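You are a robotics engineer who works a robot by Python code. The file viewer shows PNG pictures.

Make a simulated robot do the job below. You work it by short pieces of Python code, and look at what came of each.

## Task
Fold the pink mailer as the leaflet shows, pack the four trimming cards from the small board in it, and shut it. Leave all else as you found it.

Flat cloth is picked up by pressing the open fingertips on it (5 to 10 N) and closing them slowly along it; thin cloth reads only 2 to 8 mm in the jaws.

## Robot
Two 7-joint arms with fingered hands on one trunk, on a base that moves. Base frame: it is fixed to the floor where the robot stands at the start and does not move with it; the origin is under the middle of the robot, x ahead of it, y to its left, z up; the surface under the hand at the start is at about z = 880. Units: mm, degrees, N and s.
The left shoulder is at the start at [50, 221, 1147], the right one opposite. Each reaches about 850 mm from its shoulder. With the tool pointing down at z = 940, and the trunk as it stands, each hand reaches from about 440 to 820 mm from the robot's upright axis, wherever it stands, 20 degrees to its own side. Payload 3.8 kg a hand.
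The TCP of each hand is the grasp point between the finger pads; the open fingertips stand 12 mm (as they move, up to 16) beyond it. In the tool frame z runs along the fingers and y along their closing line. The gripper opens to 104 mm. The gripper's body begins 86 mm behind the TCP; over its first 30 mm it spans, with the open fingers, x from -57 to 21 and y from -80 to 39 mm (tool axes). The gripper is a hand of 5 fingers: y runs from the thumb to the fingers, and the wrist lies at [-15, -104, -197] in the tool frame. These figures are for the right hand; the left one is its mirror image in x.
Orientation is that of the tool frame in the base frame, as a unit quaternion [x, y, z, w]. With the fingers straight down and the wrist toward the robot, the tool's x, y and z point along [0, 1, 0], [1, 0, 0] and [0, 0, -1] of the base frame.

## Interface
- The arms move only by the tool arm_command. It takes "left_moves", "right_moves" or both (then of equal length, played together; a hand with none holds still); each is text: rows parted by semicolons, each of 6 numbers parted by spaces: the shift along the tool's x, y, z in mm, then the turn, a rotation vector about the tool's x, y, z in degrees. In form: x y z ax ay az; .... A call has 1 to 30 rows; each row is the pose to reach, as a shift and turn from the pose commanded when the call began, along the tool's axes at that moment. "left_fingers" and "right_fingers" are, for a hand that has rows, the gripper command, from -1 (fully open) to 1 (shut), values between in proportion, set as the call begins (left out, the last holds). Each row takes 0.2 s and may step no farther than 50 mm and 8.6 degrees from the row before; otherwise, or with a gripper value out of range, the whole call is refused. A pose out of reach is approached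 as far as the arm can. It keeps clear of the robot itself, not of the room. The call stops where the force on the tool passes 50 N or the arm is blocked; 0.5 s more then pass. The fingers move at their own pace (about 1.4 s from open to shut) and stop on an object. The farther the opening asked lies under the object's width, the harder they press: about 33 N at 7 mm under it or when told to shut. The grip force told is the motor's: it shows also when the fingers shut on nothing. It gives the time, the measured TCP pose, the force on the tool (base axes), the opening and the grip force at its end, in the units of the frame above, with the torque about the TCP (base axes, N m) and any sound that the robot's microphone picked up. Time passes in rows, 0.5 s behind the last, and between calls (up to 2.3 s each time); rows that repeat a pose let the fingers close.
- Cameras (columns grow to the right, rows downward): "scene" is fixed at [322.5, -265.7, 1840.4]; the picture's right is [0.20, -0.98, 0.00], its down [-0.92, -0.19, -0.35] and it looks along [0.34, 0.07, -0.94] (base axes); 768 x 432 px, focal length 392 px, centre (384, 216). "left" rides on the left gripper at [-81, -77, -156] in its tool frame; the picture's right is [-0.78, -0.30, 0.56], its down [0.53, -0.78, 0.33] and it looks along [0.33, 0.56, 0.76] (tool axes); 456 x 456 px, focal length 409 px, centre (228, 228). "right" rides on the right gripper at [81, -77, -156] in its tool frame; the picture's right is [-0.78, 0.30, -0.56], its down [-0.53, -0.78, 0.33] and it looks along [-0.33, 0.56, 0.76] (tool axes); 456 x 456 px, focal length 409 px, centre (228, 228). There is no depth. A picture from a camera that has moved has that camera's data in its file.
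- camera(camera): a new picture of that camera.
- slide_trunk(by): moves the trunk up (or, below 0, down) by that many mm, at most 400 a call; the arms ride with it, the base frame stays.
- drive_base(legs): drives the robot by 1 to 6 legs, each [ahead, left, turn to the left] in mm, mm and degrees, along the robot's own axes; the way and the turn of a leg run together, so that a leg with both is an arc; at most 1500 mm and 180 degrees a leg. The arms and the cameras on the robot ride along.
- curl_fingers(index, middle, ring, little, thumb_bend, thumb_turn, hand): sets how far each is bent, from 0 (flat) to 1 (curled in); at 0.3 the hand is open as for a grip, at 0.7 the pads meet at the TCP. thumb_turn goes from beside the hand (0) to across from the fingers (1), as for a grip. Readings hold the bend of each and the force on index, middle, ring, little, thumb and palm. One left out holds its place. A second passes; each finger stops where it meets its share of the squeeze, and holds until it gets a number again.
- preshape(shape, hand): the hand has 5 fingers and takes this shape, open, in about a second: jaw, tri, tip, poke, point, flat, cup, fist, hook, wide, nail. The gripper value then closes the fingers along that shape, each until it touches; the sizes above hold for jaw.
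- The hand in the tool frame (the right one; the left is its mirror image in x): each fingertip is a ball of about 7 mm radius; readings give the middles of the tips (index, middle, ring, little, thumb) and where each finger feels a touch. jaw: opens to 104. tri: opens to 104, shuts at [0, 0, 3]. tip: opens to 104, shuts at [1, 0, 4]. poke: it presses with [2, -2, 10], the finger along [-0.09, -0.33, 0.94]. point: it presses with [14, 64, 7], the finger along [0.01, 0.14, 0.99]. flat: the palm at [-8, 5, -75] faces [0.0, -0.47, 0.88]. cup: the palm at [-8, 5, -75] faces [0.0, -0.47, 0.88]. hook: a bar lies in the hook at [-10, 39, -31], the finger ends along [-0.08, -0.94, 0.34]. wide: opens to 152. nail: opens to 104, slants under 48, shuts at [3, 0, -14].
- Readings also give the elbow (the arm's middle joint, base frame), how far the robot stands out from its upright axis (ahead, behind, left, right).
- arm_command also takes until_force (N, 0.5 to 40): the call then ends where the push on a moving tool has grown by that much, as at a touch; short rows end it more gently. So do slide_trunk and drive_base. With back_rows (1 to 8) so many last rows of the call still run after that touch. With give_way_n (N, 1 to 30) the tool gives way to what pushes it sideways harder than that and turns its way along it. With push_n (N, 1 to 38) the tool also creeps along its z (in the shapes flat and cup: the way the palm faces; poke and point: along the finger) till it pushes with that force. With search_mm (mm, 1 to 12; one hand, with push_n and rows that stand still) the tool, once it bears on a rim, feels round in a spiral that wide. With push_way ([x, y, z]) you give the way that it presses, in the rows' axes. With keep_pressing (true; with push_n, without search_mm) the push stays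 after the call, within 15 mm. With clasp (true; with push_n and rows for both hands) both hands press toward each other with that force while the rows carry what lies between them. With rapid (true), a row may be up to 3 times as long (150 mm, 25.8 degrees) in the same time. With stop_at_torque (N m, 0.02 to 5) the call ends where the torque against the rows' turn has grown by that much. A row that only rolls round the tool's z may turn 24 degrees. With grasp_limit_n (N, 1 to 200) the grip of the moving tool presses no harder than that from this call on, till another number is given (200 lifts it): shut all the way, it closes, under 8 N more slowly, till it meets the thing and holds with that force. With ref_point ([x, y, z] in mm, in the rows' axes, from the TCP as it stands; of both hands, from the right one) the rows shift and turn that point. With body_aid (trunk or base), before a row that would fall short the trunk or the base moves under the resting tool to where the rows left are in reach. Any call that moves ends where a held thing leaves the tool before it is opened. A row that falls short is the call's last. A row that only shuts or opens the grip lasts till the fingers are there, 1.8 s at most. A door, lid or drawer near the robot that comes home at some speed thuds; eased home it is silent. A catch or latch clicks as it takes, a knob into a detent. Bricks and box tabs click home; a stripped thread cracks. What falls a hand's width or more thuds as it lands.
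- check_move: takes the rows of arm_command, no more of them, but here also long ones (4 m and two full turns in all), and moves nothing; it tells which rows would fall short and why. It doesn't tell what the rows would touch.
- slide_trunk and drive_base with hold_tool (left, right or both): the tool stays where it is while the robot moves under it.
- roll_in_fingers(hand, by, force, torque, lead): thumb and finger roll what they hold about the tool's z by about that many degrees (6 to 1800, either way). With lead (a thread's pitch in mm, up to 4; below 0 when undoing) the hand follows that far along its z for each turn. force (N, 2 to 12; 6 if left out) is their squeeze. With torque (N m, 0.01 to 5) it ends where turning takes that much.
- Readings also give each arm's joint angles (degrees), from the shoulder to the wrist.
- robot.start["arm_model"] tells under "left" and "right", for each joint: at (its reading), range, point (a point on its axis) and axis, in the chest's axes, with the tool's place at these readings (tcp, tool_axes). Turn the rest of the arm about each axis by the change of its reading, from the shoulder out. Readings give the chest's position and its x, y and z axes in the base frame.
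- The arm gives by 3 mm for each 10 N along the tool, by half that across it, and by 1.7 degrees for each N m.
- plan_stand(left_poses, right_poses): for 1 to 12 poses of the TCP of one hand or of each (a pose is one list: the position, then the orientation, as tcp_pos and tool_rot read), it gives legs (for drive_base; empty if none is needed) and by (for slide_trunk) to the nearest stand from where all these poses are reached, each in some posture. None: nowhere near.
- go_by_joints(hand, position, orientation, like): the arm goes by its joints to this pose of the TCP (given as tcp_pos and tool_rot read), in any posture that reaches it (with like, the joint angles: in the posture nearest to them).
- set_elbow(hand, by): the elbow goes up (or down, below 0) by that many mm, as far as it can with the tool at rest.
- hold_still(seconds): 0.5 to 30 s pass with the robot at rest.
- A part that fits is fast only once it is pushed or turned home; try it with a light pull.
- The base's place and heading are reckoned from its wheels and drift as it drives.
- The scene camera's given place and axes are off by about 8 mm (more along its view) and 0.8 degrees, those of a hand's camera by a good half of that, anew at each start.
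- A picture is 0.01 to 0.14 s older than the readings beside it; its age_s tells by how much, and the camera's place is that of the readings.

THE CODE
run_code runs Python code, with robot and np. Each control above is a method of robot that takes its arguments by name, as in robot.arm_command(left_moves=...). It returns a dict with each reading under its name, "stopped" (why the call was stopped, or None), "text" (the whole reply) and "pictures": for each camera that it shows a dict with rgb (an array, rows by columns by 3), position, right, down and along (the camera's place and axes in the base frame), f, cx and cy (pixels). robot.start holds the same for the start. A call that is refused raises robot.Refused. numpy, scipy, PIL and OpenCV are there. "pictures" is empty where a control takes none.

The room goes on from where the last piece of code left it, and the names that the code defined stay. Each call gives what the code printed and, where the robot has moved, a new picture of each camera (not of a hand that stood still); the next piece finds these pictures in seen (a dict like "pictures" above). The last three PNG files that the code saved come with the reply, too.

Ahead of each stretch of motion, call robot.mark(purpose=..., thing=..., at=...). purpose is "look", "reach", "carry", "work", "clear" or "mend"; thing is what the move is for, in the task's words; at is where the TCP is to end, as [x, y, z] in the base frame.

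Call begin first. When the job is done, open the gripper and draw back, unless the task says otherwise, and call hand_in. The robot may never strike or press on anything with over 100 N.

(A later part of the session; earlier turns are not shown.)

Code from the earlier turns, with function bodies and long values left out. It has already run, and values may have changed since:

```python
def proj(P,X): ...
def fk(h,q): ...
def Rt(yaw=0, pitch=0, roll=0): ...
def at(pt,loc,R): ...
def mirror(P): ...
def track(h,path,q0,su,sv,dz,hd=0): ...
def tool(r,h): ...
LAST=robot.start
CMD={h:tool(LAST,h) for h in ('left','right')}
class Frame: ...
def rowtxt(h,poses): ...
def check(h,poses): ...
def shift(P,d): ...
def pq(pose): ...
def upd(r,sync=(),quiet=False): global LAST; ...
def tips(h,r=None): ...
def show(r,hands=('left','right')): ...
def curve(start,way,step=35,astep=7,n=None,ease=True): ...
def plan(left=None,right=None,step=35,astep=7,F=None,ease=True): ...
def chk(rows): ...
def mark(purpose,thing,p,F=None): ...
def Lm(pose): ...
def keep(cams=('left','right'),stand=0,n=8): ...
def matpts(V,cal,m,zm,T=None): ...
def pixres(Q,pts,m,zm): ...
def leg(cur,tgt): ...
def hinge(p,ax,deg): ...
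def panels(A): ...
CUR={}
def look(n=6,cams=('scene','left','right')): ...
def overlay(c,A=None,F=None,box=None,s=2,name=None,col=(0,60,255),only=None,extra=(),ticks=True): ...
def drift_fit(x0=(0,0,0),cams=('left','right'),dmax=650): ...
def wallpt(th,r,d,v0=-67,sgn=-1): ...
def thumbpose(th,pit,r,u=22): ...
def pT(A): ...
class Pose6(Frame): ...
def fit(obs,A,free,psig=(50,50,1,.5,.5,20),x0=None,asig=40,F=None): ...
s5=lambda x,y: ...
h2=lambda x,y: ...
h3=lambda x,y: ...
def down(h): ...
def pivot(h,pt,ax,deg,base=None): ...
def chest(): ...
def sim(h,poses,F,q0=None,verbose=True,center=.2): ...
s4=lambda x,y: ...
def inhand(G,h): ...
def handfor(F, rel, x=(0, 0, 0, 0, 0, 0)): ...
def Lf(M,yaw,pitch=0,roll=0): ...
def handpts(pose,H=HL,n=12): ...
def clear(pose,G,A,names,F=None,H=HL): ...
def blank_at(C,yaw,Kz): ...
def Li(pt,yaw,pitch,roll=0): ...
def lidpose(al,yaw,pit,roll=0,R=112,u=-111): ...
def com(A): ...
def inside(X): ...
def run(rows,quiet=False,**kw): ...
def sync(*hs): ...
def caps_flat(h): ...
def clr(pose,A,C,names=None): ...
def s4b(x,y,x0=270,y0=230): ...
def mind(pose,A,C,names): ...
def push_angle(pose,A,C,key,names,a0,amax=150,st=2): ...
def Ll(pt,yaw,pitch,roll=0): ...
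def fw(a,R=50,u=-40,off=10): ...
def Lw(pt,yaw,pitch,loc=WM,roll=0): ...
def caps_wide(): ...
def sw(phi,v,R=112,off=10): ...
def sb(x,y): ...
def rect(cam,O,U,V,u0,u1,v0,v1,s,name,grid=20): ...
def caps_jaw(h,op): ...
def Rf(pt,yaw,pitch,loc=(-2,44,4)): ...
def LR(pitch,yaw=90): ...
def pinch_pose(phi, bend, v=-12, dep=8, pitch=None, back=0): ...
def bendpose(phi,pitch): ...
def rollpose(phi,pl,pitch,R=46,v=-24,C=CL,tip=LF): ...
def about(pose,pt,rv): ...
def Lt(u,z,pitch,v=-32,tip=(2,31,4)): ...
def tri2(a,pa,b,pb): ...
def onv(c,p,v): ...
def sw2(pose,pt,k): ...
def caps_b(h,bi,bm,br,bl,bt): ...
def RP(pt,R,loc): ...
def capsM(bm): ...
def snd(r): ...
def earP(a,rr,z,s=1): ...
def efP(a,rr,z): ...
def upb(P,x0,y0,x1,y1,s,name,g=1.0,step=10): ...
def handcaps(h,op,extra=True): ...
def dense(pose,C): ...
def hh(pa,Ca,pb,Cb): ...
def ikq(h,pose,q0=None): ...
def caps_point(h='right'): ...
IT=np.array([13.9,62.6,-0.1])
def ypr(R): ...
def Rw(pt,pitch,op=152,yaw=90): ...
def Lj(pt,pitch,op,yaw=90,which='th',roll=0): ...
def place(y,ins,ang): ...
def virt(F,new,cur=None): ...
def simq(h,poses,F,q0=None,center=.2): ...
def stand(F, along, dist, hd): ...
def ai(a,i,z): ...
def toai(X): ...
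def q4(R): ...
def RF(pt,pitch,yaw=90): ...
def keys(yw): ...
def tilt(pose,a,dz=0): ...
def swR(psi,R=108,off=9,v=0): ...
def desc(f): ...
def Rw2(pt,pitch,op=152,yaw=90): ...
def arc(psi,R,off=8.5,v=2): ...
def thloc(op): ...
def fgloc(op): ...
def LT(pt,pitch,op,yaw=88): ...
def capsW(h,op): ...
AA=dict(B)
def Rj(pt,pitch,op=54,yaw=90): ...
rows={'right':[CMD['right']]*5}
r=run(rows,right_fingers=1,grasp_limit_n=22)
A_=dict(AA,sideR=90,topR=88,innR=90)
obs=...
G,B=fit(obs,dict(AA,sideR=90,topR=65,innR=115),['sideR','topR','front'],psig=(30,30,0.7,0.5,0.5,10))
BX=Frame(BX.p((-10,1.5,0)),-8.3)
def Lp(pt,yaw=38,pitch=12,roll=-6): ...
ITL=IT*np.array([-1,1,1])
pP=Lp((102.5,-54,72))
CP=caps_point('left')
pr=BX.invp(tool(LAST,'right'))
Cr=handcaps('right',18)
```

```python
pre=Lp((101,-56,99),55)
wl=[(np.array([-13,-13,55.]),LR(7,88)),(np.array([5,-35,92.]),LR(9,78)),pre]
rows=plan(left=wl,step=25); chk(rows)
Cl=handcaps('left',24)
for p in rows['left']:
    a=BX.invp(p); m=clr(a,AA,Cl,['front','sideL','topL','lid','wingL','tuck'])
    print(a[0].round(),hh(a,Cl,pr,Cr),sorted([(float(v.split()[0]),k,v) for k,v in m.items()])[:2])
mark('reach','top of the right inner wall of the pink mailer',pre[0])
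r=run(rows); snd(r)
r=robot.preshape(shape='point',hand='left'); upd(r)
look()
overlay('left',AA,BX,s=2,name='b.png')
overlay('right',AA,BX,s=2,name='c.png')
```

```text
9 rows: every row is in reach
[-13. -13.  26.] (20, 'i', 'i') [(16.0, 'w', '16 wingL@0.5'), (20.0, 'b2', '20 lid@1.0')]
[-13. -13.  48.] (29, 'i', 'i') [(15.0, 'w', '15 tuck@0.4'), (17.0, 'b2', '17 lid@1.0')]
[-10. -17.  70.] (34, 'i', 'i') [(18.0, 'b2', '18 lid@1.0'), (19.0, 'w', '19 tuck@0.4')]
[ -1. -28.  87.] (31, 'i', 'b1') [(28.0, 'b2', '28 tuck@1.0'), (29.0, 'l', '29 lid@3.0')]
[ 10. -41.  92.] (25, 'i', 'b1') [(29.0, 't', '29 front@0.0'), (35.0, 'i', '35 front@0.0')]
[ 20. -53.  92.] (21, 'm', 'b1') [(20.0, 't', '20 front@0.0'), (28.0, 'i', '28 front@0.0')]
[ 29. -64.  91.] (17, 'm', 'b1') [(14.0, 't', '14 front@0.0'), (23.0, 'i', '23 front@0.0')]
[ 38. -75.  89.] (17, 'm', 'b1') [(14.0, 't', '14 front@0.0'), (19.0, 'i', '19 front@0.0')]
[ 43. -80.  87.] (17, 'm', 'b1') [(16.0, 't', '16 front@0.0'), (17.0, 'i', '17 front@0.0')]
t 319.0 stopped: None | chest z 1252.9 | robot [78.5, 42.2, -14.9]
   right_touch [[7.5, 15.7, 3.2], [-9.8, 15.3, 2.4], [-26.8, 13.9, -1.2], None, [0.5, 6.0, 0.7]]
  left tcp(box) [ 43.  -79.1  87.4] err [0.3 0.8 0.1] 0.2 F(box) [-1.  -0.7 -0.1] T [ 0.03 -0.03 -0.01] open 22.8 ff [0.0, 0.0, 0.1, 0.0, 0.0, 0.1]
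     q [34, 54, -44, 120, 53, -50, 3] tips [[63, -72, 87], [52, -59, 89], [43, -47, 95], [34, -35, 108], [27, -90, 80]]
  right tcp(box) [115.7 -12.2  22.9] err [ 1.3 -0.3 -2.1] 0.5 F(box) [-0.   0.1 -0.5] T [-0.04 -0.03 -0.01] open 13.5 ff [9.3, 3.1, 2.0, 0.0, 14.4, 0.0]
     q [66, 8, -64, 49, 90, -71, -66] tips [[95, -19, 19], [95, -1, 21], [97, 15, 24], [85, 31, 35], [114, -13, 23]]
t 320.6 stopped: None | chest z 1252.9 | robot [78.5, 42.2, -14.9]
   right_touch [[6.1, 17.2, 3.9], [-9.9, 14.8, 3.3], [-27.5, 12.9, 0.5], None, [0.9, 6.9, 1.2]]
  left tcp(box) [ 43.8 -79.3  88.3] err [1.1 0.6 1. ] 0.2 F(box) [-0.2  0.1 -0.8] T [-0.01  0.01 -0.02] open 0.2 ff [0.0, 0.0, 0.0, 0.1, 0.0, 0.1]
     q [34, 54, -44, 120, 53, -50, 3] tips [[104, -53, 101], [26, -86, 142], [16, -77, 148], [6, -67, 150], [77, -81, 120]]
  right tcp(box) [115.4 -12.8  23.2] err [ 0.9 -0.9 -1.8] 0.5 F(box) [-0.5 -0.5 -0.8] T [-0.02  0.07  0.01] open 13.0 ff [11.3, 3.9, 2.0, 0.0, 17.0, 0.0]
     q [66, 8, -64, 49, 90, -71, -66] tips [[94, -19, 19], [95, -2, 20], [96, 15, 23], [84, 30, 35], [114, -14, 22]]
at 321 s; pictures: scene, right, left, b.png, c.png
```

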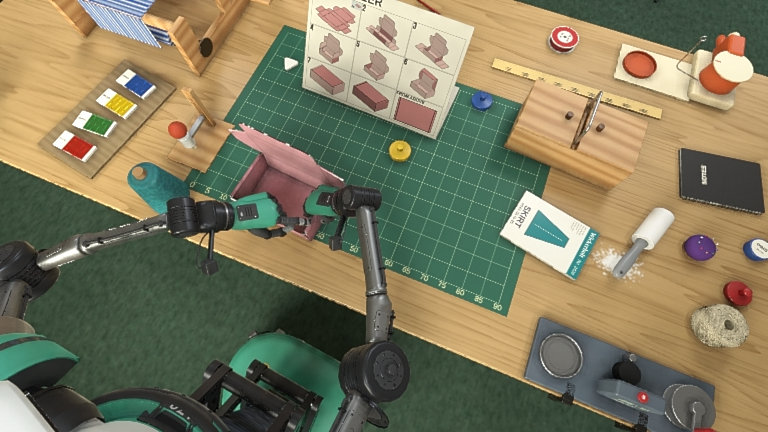

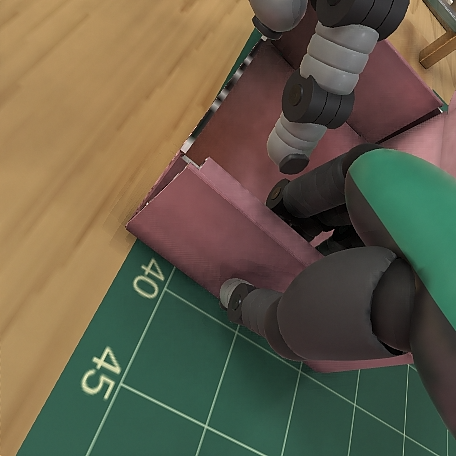

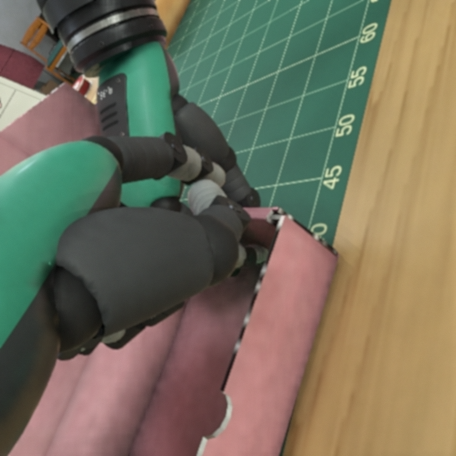

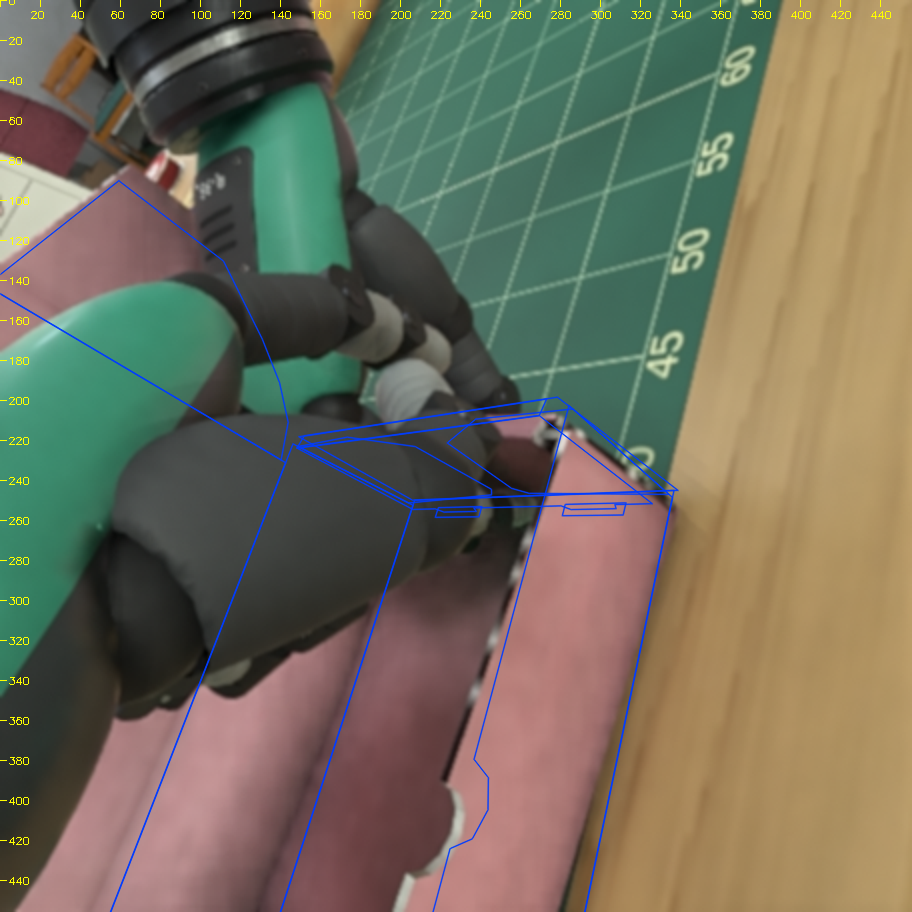

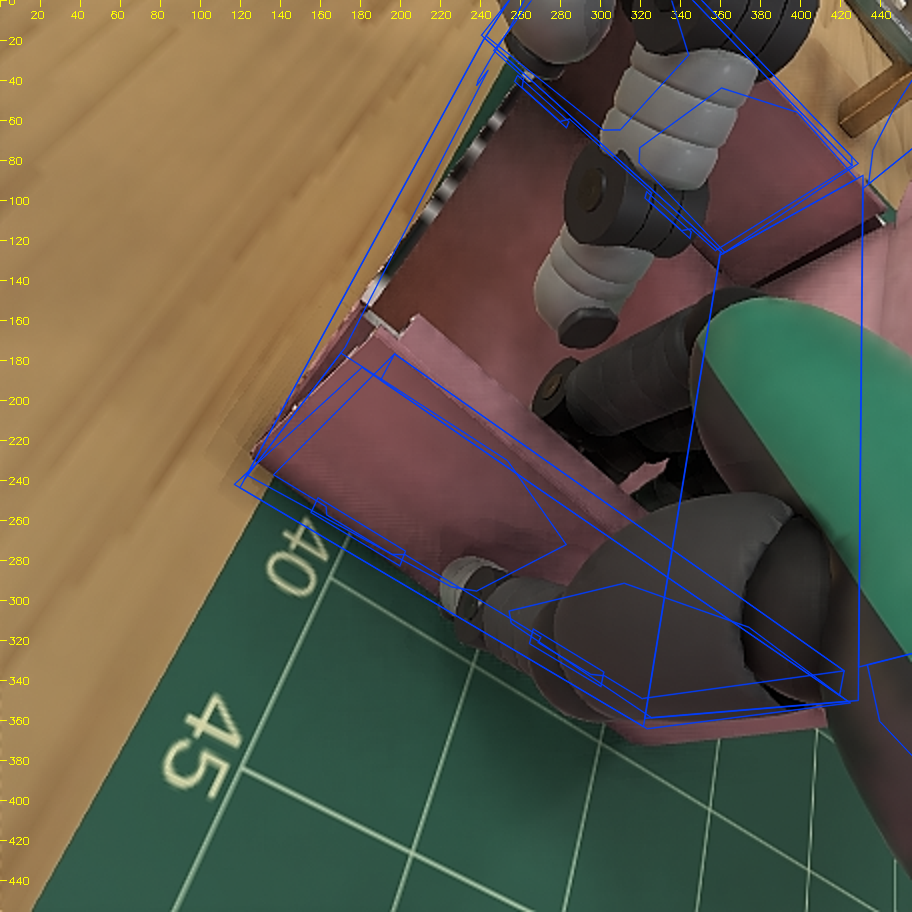

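```python
upb(CUR['right'],110,20,456,260,3,'a.png')
upb(CUR['left'],190,180,360,456,4,'b.png')
upb(CUR['scene'],215,110,365,250,6,'c.png')
```

```text
at 321 s; pictures: a.png, b.png, c.png
```

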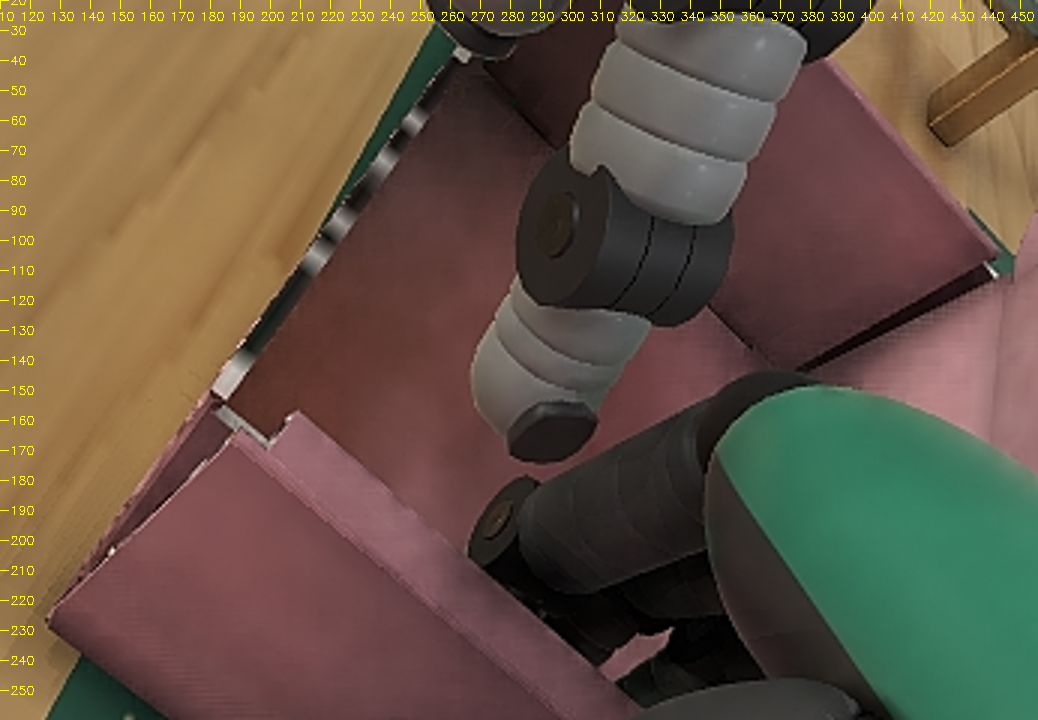

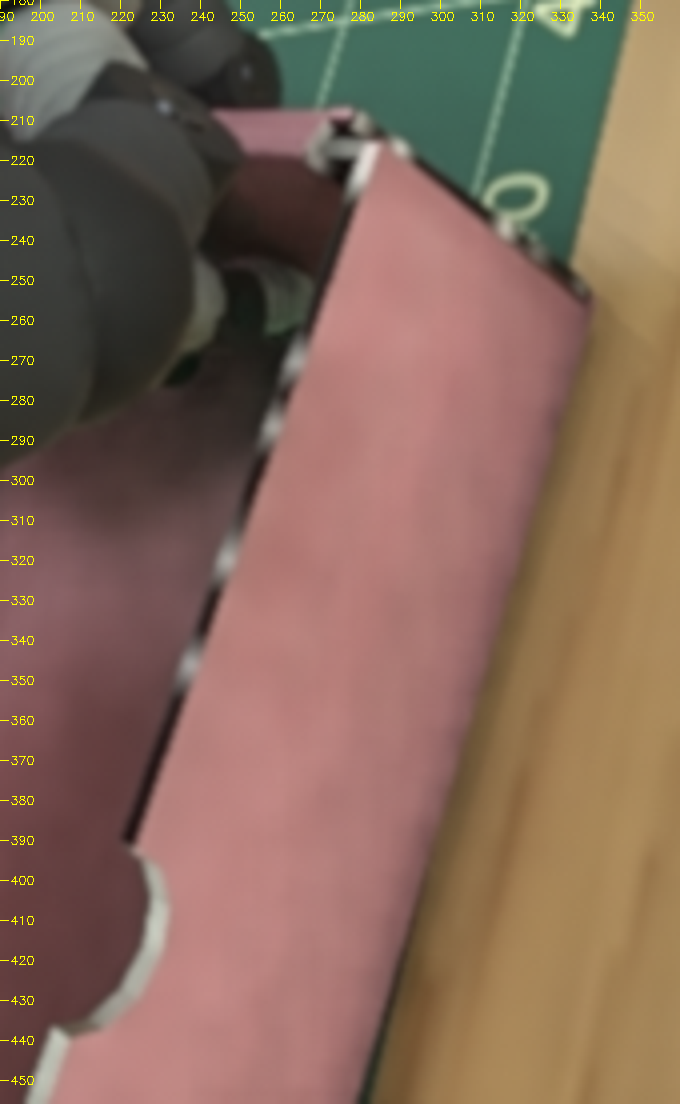

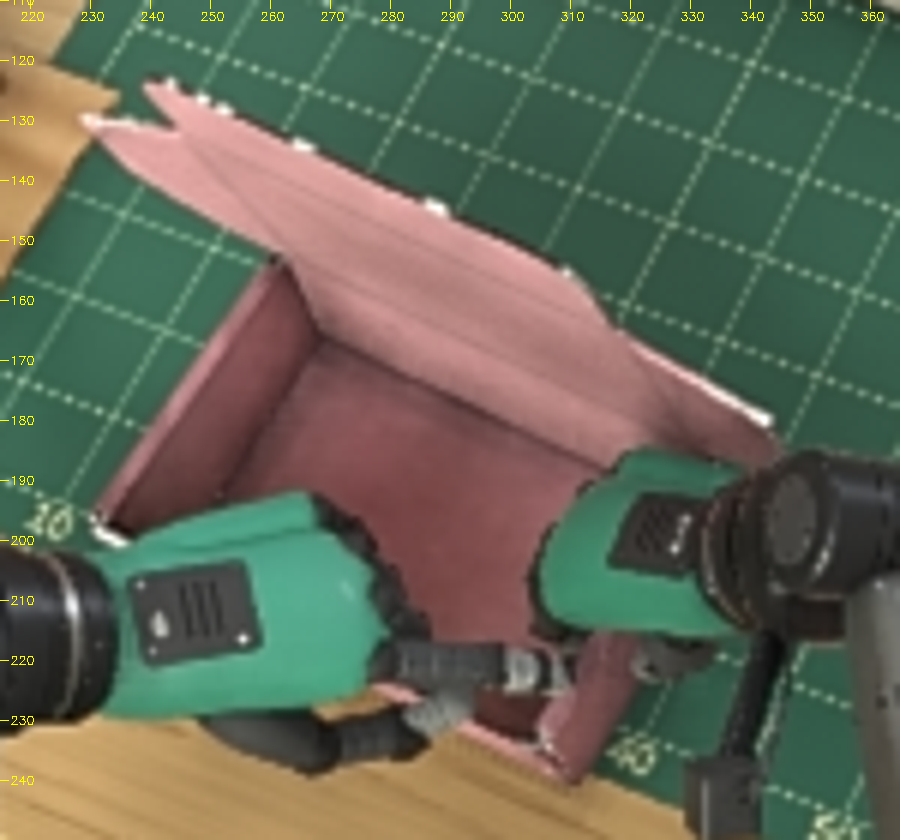

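```python
obs=[('left',(282,217),'front',(105.5,-130,-1.2)),('left',(222,391.5),'front',(10,-130,-1.2)),('left',(204,438),'front',(-10,-130,-1.2)),('left',(338,255),'front',(105.5,-67,-2.5)),('left',(268,218),'innR',(178,-64.5,-2)),
('right',(126,227),'sideR',(108,-68.5,-2.5)),('right',(189,164),'sideR',(172,-68.5,-1.2)),('right',(208,158),'innR',(178,-64.5,-1.5)),('right',(183,152),'front',(105.5,-130,-1.2)),('right',(441,110),'ebL',(-105.5,128,-1.2)),
('scene',(231,197),'front',(-105.5,-130,-1.2)),('scene',(261.5,153),'ebL',(-105.5,128,-1.2))]
G,B=fit(obs,dict(AA,sideR=90,topR=75,innR=105),['sideR','topR','front'],psig=(30,30,1.5,1,1,20))
print(G.O,G.ang,BX.inv(G.O))
B['innR']=180-B['topR']
print(np.array([G.inv(t) for t in tips('right')]).round(1))
print(np.array([G.inv(t) for t in tips('left')]).round(1))
overlay('left',B,G,box=(180,150,360,330),s=5,name='b.png')
overlay('right',B,G,box=(110,110,350,300),s=4,name='c.png')
for c in ('left','right'): print(c,proj(CUR[c],tips('left')[0]))
```

```text
pose [-0.5  8.3  0.4 -0.4 -1.  -5.4] {'sideR': '88.9±0.6', 'topR': '85.0±6.4', 'front': '86.0±0.5'} res [-2.7 -1.9 -2.4  1.8  0.6 -1.  -0.8  2.3 -3.4  2.  -4.6  2.3 -1.   1.3 -1.2 -0.6 -0.  -0.7 -0.3 -0.1 -1.5  2.7  1.1 -2.8]
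[648.9   58.09 883.24] -13.750348331120074 [-0.45  8.29  0.44]
[[ 96.6 -18.   17. ]
 [ 96.5  -1.2  18. ]
 [ 95.8  16.1  21.3]
 [ 82.4  29.6  33.2]
 [116.  -11.3  19.7]]
[[111.9 -52.   98.5]
 [ 37.4 -92.7 140.7]
 [ 26.8 -84.7 146.1]
 [ 16.6 -74.9 148.9]
 [ 88.1 -82.2 117.5]]
left [211.98 174.81]
right [286.1  149.93]
at 321 s; pictures: b.png, c.png
```

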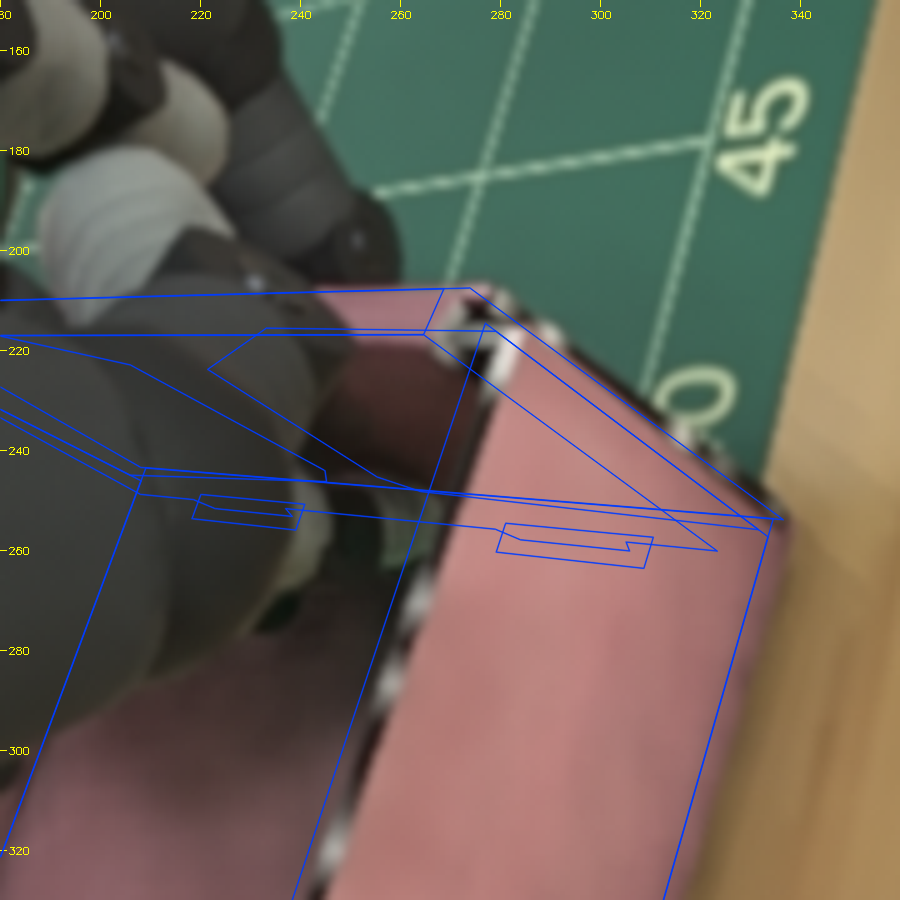

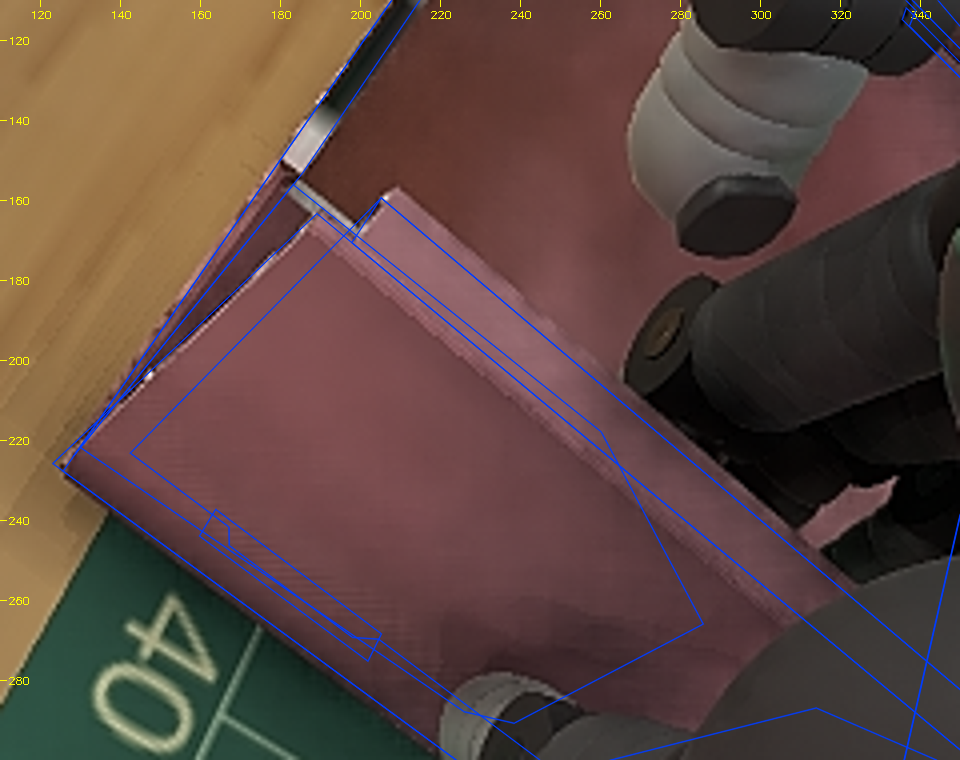

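```python
BX=Frame([G.O[0],G.O[1],882.8],G.ang); AA=dict(B)
cL=BX.invp(CMD['left']); RL=cL[1]
off=BX.inv(tips('left')[0])-(cL[0]+RL@ITL); print(off)
def Lq(pt): return (np.array(pt,float)-off-RL@ITL,RL)
ll=[BX.w(Lq(p)) for p in ((108,-53,92),(104,-54,83),(103,-54,77),(103,-54,74))]
rows={'left':ll,'right':[CMD['right']]*4}
chk(rows)
mark('reach','top of the right inner wall of the pink mailer',Lq((103,-54,74))[0])
r=run(rows,grasp_limit_n=7); snd(r)
look()
upb(CUR['right'],110,110,350,300,4,'c.png')
```

```text
[2.98 3.06 2.35]
4 rows: every row is in reach
t 322.8 stopped: None | chest z 1252.9 | robot [78.5, 42.2, -14.9]
   right_touch [[7.4, 15.9, 4.6], None, [-26.6, 13.1, -0.5], None, [-0.3, 5.9, 0.3]]
  left tcp(box) [ 44.5 -86.   59. ] err [ 0.3  0.5 -1. ] 0.2 F(box) [-0.5 -0.   0.5] T [-0.02 -0.    0.  ] open 0.2 ff [0.3, 0.0, 0.1, 0.0, 0.0, 0.1]
     q [31, 55, -45, 119, 52, -46, 1] tips [[101, -57, 71], [28, -96, 115], [15, -87, 121], [7, -78, 125], [78, -86, 90]]
  right tcp(box) [118.1 -11.2  24. ] err [ 1.8 -2.  -1. ] 0.3 F(box) [ 0.1  0.4 -1.2] T [-0.    0.02  0.01] open 13.5 ff [2.9, 0.1, 0.6, 0.2, 3.7, 0.0]
     q [66, 8, -64, 51, 90, -71, -66] tips [[97, -19, 20], [97, -2, 21], [96, 15, 24], [81, 29, 36], [118, -11, 22]]
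at 323 s; pictures: scene, left, c.png
```

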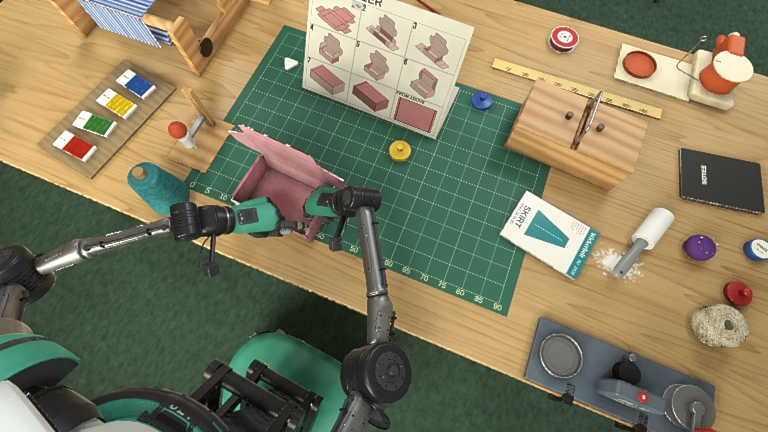

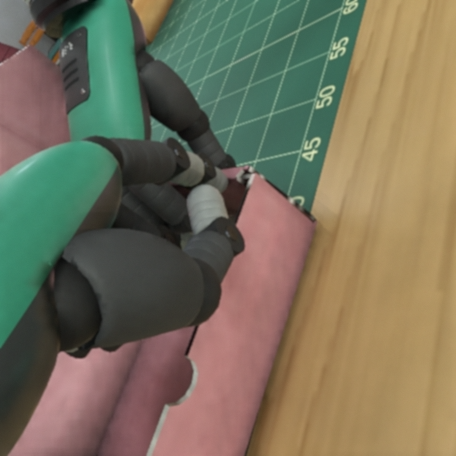

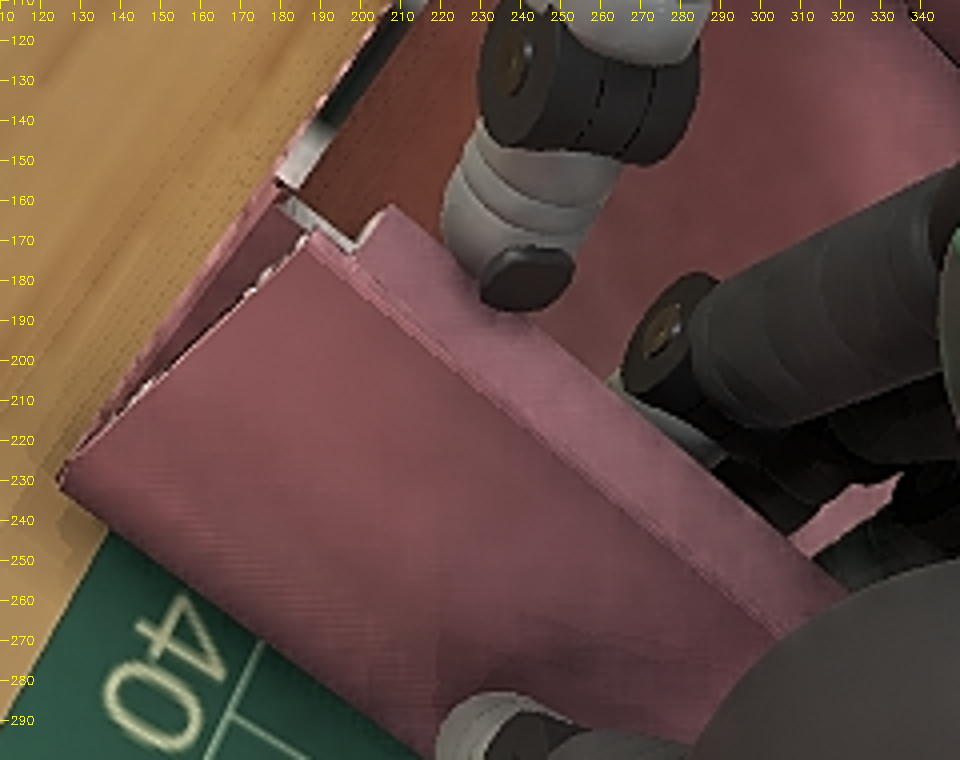

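```python
cL=BX.invp(CMD['left'])
p=BX.w((cL[0]+np.array([2.5,2,0]),cL[1]))
rows={'left':[p]*7}
pw=(CMD['left'][1].T@np.array([0,0,-1.])).round(3).tolist()
mark('work','top of the right inner wall of the pink mailer',cL[0]+np.array([2.5,2,-4]))
r=run(rows,push_n=16,push_way=pw,keep_pressing=True); snd(r)
look()
upb(CUR['right'],110,110,350,300,4,'c.png')
```

```text
t 324.8 stopped: None | chest z 1253.9 | robot [78.5, 42.2, -14.9]
   left_mean force [-3.01, 2.69, 10.48]
   left_touch [[-17.7, 72.0, 2.4], None, None, None, None]
   right_mean force [1.61, -2.72, -1.83]
   right_touch [[6.2, 14.0, 4.3], None, [-26.9, 13.0, 1.0], None, [-1.5, 3.3, 1.9]]
   heard click, click
  left tcp(box) [ 48.7 -84.2  49.6] err [2.  0.2 8.6] 2.5 F(box) [-2.  -4.1 14.3] T [ 0.55 -0.97 -0.25] open 0.2 ff [16.3, 0.0, 0.0, 0.1, 0.1, 0.0]
     q [29, 54, -45, 117, 51, -42, 0] tips [[109, -52, 67], [30, -95, 105], [17, -87, 111], [9, -78, 114], [81, -85, 81]]
  right tcp(box) [119.7 -12.   25. ] err [ 3.4 -2.8  0. ] 0.2 F(box) [ 2.2  2.4 -1.4] T [ 0.01 -0.04  0.01] open 12.4 ff [1.2, 0.0, 0.9, 0.0, 4.9, 0.0]
     q [66, 8, -64, 50, 90, -71, -66] tips [[100, -18, 20], [98, -3, 22], [98, 13, 25], [76, 27, 37], [120, -12, 23]]
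EXTRA: {'left_still pressing with': 16, 'heard': 'click, click'}
at 325 s; pictures: scene, left, c.png
```

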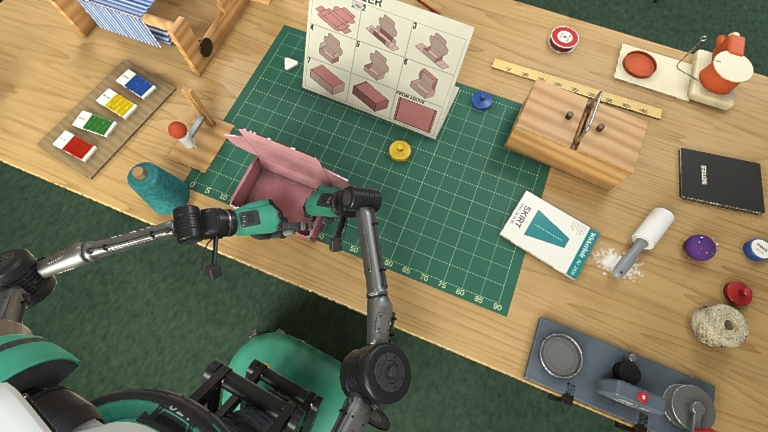

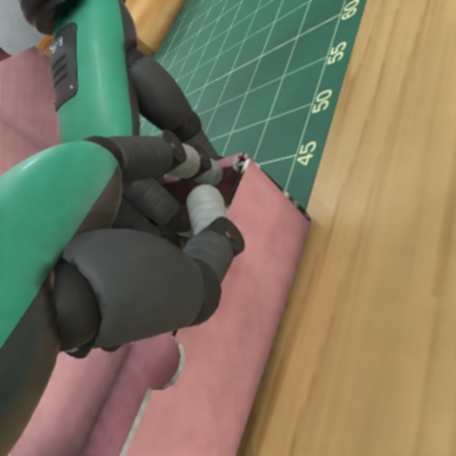

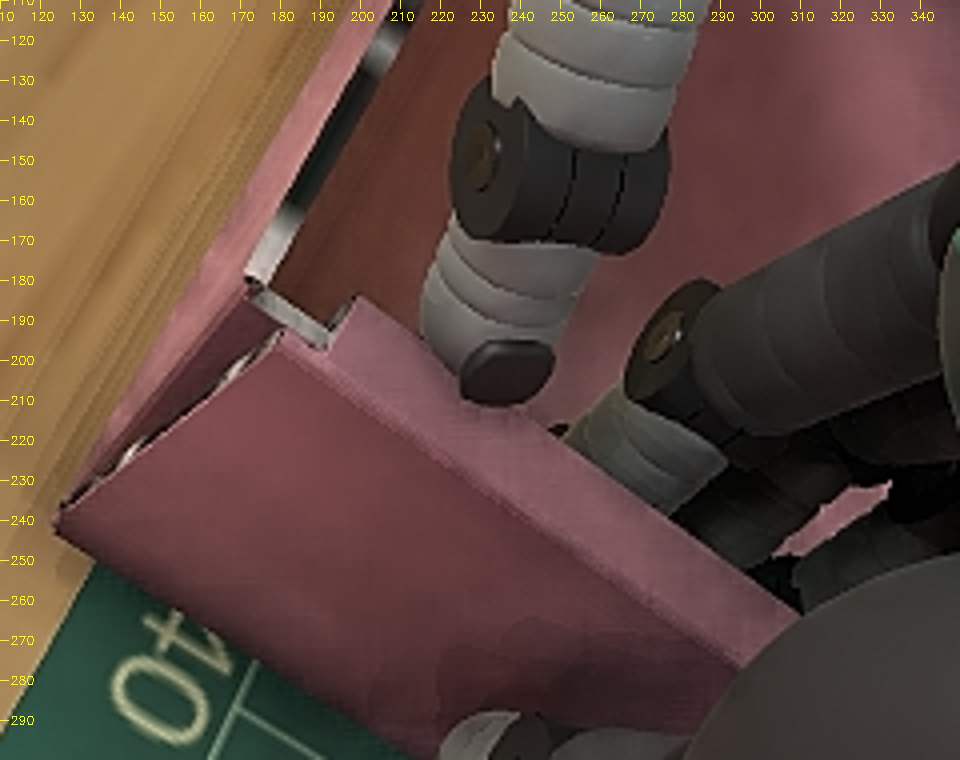

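```python
AA.update(sideR=90,topR=90,innR=90,efR=90,ebR=90)
T=pT(AA)
for pn,q in [('lid',(0,130.5,-1.2)),('lid',(0,260.5,-1.2)),('tuck',(0,318,-1.2)),('wingR',(151.5,191,-1.2)),('wingR',(151.5,236,-1.2)),('wingL',(-151.5,191,-1.2))]: print(pn,(T[pn]@np.array([*q,1]))[:3].round(1))
print(LR(20,0).round(2))
for op in (10,25,40,55):
    C=handcaps('left',op); print(op,{k:np.round(C[k][0][:,1:]).tolist() for k in 'imte'}, C['p'])
def seg_d(P,a,b):
    t=np.clip(((P-a)@(b-a))/((b-a)@(b-a)),0,1); return np.linalg.norm(P-(a+t[:,None]*(b-a)),axis=1)
def dens(C,keys):
    o=[];rr=[]
    for k in keys:
        p,r_=C[k]; p=np.array(p); t=np.linspace(0,len(p)-1,10*(len(p)-1)+1)
        o.append(np.stack([np.interp(t,range(len(p)),p[:,j]) for j in range(3)],1)); rr.append(np.interp(t,range(len(p)),r_))
    return np.vstack(o),np.concatenate(rr)
# 2D: lid along -Y from the crease at origin, front is -X ; hand pitch p relative to the lid
def tuckang(op,p,ds):
    C=handcaps('left',op); a=np.radians(p)
    ey=np.array([np.cos(a),np.sin(a)]); ez=np.array([np.sin(a),-np.cos(a)])
    th=np.array(C['t'][0][0]); o=np.array([-8.3,-ds])-(th[1]*ey+th[2]*ez)
    P,rr=dens(C,'imrp'); W=o+P[:,1:2]*ey+P[:,2:3]*ez
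    Pt,rt=dens(C,'te'); Wt=o+Pt[:,1:2]*ey+Pt[:,2:3]*ez
    lidclr=(seg_d(W,np.zeros(2),np.array([0,-130.]))-rr-1.25).min()
    for th_ in range(0,140):
        e=57.5*np.array([-np.sin(np.radians(th_)),np.cos(np.radians(th_))])
        dd=seg_d(W,np.zeros(2),e)-rr-1.25
        # first angle from which the flap is free and inside the hand
        if dd.min()>0:
            side=np.cross(np.r_[e,0],np.r_[W[0],0])[2]
            if side<0:
                return th_,round(lidclr),round((seg_d(Wt,np.zeros(2),e)-rt-1.25).min())
    return None
for op in (10,25,40,55):
    for ds in (8,20,35):
        print(op,ds,[(p,tuckang(op,p,ds)) for p in (15,30,45,60,75,90,105)])
```

```text
lid [ 0.  73.7 63.4]
lid [  0.   55.6 192.2]
tuck [  0.   47.6 249.1]
wingR [151.5  62.5 122.9]
wingR [151.5  56.2 167.5]
wingL [-151.    56.8  122.1]
[[-1.    0.    0.  ]
 [ 0.    0.94  0.34]
 [ 0.    0.34 -0.94]]
10 {'i': [[12.0, 4.0], [29.0, -5.0], [46.0, -25.0], [30.0, -70.0]], 'm': [[12.0, 4.0], [29.0, -5.0], [46.0, -25.0], [30.0, -70.0]], 't': [[-12.0, 3.0], [-24.0, -11.0], [-36.0, -47.0]], 'e': [[-29.0, -63.0], [-26.0, -88.0]]} (array([[ -5.,   5., -92.],
       [ 40.,   5., -92.]]), [16, 16])
25 {'i': [[20.0, 4.0], [36.0, -6.0], [49.0, -27.0], [30.0, -70.0]], 'm': [[20.0, 4.0], [36.0, -6.0], [49.0, -27.0], [30.0, -70.0]], 't': [[-20.0, 3.0], [-30.0, -12.0], [-38.0, -48.0]], 'e': [[-31.0, -64.0], [-26.0, -88.0]]} (array([[ -5.,   5., -92.],
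       [ 40.,   5., -92.]]), [16, 16])
40 {'i': [[27.0, 4.0], [42.0, -8.0], [52.0, -29.0], [30.0, -70.0]], 'm': [[27.0, 4.0], [42.0, -8.0], [52.0, -29.0], [30.0, -70.0]], 't': [[-27.0, 3.0], [-35.0, -13.0], [-40.0, -49.0]], 'e': [[-33.0, -65.0], [-26.0, -88.0]]} (array([[ -5.,   5., -92.],
       [ 40.,   5., -92.]]), [16, 16])
55 {'i': [[34.0, 4.0], [49.0, -9.0], [55.0, -31.0], [30.0, -70.0]], 'm': [[34.0, 4.0], [49.0, -9.0], [55.0, -31.0], [30.0, -70.0]], 't': [[-34.0, 3.0], [-41.0, -14.0], [-43.0, -50.0]], 'e': [[-35.0, -66.0], [-26.0, -88.0]]} (array([[ -5.,   5., -92.],
       [ 40.,   5., -92.]]), [16, 16])
10 8 [(15, (0, 7, 3)), (30, (3, 5, 3)), (45, (17, 4, 3)), (60, (30, 5, 3)), (75, (44, 7, 3)), (90, (58, 9, 3)), (105, (70, 12, 2))]
10 20 [(15, (0, 7, 12)), (30, (16, 4, 13)), (45, None), (60, None), (75, None), (90, None), (105, (112, 6, 7))]
10 35 [(15, None), (30, (23, 4, 27)), (45, None), (60, None), (75, None), (90, None), (105, None)]
25 8 [(15, (0, 21, 3)), (30, (0, 20, 3)), (45, (0, 19, 3)), (60, (9, 20, 3)), (75, (24, 21, 3)), (90, (39, 24, 3)), (105, (53, 26, 3))]
25 20 [(15, (0, 21, 12)), (30, (6, 17, 13)), (45, (22, 12, 13)), (60, (36, 10, 13)), (75, (47, 9, 13)), (90, (55, 12, 13)), (105, (68, 17, 13))]
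25 35 [(15, (24, 21, -1)), (30, (15, 17, 26)), (45, (38, 10, 28)), (60, (55, 1, 28)), (75, None), (90, None), (105, (109, 9, 22))]
40 8 [(15, (0, 36, 3)), (30, (0, 35, 3)), (45, (0, 34, 3)), (60, (0, 35, 3)), (75, (12, 36, 3)), (90, (28, 38, 3)), (105, (42, 41, 3))]
40 20 [(15, (0, 36, 11)), (30, (0, 31, 13)), (45, (8, 27, 13)), (60, (19, 25, 13)), (75, (23, 24, 13)), (90, (39, 27, 13)), (105, (54, 31, 13))]
40 35 [(15, (17, 36, -2)), (30, (7, 30, 24)), (45, (30, 21, 27)), (60, (47, 14, 28)), (75, (57, 10, 28)), (90, (64, 12, 28)), (105, (72, 19, 28))]
55 8 [(15, (0, 51, 3)), (30, (0, 50, 3)), (45, (0, 49, 3)), (60, (0, 50, 3)), (75, (2, 51, 3)), (90, (17, 53, 3)), (105, (28, 56, 3))]
55 20 [(15, (0, 50, 8)), (30, (0, 45, 12)), (45, (0, 42, 13)), (60, (0, 39, 13)), (75, (9, 39, 13)), (90, (27, 41, 13)), (105, (43, 45, 13))]
55 35 [(15, (9, 50, -2)), (30, (0, 43, 22)), (45, (22, 34, 27)), (60, (37, 28, 28)), (75, (43, 25, 28)), (90, (43, 27, 28)), (105, (57, 32, 28))]
at 325 s; pictures: none, as the robot has not moved
```

```python
cL=BX.invp(CMD['left']); print(cL[0], BX.invp(tool(LAST,'left'))[0])
wl=[(cL[0]+np.array([-2,-2,26.]),cL[1]),(np.array([40,-80,125.]),LR(12,38)),(np.array([35,-60,190.]),LR(10,18))]
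rows=plan(left=wl,step=28); rows['right']=[CMD['right']]*len(rows['left'])
chk(rows)
pr=BX.invp(tool(LAST,'right')); Cr=handcaps('right',12)
for p in rows['left']:
    a=BX.invp(p); print(a[0].round(),hh(a,CP,pr,Cr),hh(a,handcaps('left',104),pr,Cr),mind(a,AA,CP,['lid','tuck','wingR'])[0],mind(a,AA,handcaps('left',104),['lid','tuck','wingR'])[0])
def tuckpose(th,phi,pitch,u=35,d=37,dz=0):
    H=np.array([73.7,63.4]); a=np.radians(90-phi); b=a+np.radians(th)
    c=H+130*np.array([-np.sin(a),np.cos(a)]); P=c+d*np.array([-np.sin(b),np.cos(b)])
    return RP((u,P[0],P[1]+dz),LR(pitch,0),np.array([0,0,3.5]))
seq=[tuckpose(0,82,8),tuckpose(15,84,35),tuckpose(40,88,55),tuckpose(70,92,68),tuckpose(100,95,76)]
sim('left',wl+[(np.array([35,30,275.]),LR(8,0))]+seq,BX)
for p in seq: print(p[0].round(),hh(p,handcaps('left',4),pr,Cr),mind(p,AA,handcaps('left',4),['front','topL','topR'])[0])
```

```text
[ 46.73 -84.44  41.01] [ 48.71 -84.23  49.6 ]
7 rows: every row is in reach
[ 46. -86.  55.] (21, 'i', 'b1') (-6, 'r', 'i') 103.0 78.0
[ 43. -86.  83.] (12, 'i', 'b1') (1, 'm', 'b1') 99.0 73.0
[ 41. -83. 109.] (5, 'i', 'b1') (6, 'i', 'b1') 91.0 63.0
[ 39. -78. 136.] (8, 'i', 'b1') (12, 'i', 'b1') 83.0 54.0
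[ 38. -71. 161.] (26, 'i', 'b1') (28, 'i', 'b1') 71.0 44.0
[ 36. -64. 181.] (45, 'i', 'b1') (47, 'i', 'b1') 56.0 35.0
[ 35. -60. 190.] (55, 'i', 'b1') (56, 'i', 'b1') 49.0 31.0
  e0 m25 [32, 55, -45, 119, 52, -47, 1] reach 367 elbow [-295. -414.  218.]
  e0 m21 [36, 55, -40, 123, 52, -57, 16] reach 351 elbow [-296. -403.  229.]
  e0 m20 [50, 49, -44, 124, 42, -77, 40] reach 344 elbow [-275. -357.  244.]
  e0 m29 [81, 38, -61, 100, 47, -86, 53] reach 444 elbow [-227. -281.  334.]
  e0 m37 [82, 39, -69, 97, 46, -78, 55] reach 457 elbow [-228. -282.  334.]
  e0 m29 [71, 48, -73, 115, 10, -69, 75] reach 386 elbow [-264. -317.  299.]
  e0 m27 [57, 48, -72, 117, -26, -65, 89] reach 378 elbow [-266. -343.  251.]
  e0 m33 [45, 45, -68, 111, -52, -62, 100] reach 402 elbow [-254. -362.  210.]
  e0 m41 [40, 41, -66, 103, -70, -62, 110] reach 434 elbow [-238. -370.  187.]
[ 35.  50. 232.] (95, 't', 'b2') 167.0
[ 35.  45. 230.] (91, 't', 'b2') 162.0
[ 35.  42. 223.] (72, 'cam', 'cam') 151.0
[ 35.  41. 208.] (53, 'cam', 'cam') 120.0
[ 35.  45. 191.] (52, 'cam', 'cam') 79.0
at 325 s; pictures: scene
```

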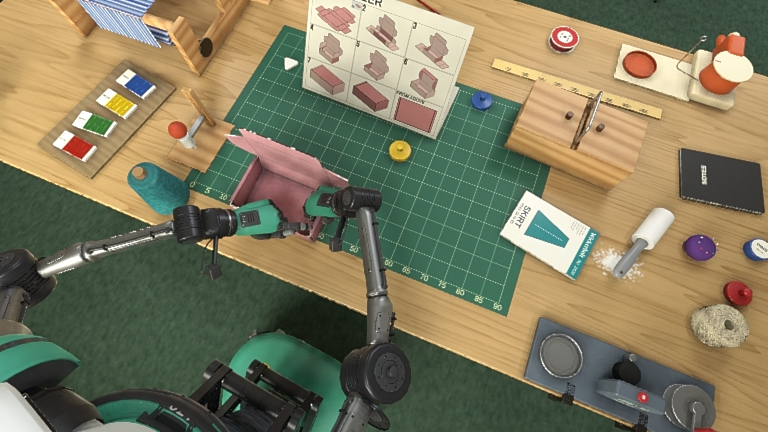

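```python
wl=[(cL[0]+np.array([-5,-4,28.]),cL[1]),(np.array([24,-90,125.]),LR(12,38)),(np.array([30,-62,195.]),LR(10,16))]
rows=plan(left=wl,step=30); rows['right']=[CMD['right']]*len(rows['left'])
chk(rows)
print([hh(BX.invp(p),CP,pr,Cr)[0] for p in rows['left']])
mark('reach','tuck flap of the pink mailer',wl[-1][0])
r=run(rows,grasp_limit_n=200); snd(r)
r=robot.preshape(shape='jaw',hand='left'); upd(r)
look()
overlay('scene',AA,BX,box=(200,100,420,280),s=4,name='a.png')
overlay('left',AA,BX,s=2,name='b.png')
overlay('right',AA,BX,s=2,name='c.png')
```

```text
8 rows: every row is in reach
[22, 16, 16, 23, 31, 44, 57, 63]
t 326.8 stopped: None | chest z 1252.5 | robot [78.5, 42.2, -14.9]
   right_touch [[5.8, 17.5, 4.5], [-11.1, 14.8, 3.9], [-26.9, 13.6, -0.3], None, [0.0, 6.9, 0.8]]
  left tcp(box) [ 29.5 -60.1 193.3] err [-0.5  1.9 -1.7] 0.5 F(box) [-0.5  0.2 -0.3] T [0.01 0.   0.  ] open 0.2 ff [0.0, 0.1, 0.0, 0.0, 0.0, 0.0]
     q [47, 47, -39, 125, 40, -81, 40] tips [[59, -4, 204], [16, -73, 249], [0, -73, 254], [-12, -69, 256], [55, -40, 225]]
  right tcp(box) [119.5 -12.3  24.8] err [ 3.2 -3.1 -0.2] 0.4 F(box) [ 0.  -0.6 -0.4] T [-0.06  0.07  0.04] open 12.0 ff [17.3, 5.8, 3.9, 0.1, 27.0, 0.1]
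     q [66, 8, -64, 50, 90, -71, -66] tips [[100, -20, 21], [98, -3, 22], [99, 14, 25], [74, 26, 37], [118, -14, 23]]
t 327.7 stopped: None | chest z 1252.5 | robot [78.5, 42.2, -14.9]
   right_touch [[6.7, 17.1, 3.9], [-10.9, 14.7, 2.0], [-26.7, 13.0, 0.0], None, [0.1, 7.1, 1.0]]
  left tcp(box) [ 29.6 -60.4 193. ] err [-0.4  1.6 -2. ] 0.5 F(box) [ 0.7 -1.1  0.5] T [-0.    0.01  0.01] open 93.2 ff [0.1, 0.0, 0.0, 0.1, 0.0, 0.0]
     q [47, 47, -39, 125, 40, -81, 40] tips [[52, -6, 200], [33, -8, 198], [17, -7, 199], [0, -5, 216], [15, -112, 181]]
  right tcp(box) [119.4 -12.5  24.8] err [ 3.1 -3.3 -0.2] 0.4 F(box) [ 0.3 -0.9  0.2] T [-0.01  0.1   0.09] open 12.0 ff [17.3, 5.8, 3.9, 0.0, 26.8, 0.1]
     q [66, 8, -64, 50, 90, -71, -66] tips [[100, -20, 21], [98, -3, 22], [99, 14, 24], [74, 26, 37], [118, -14, 23]]
at 328 s; pictures: scene, left, a.png, b.png, c.png
```

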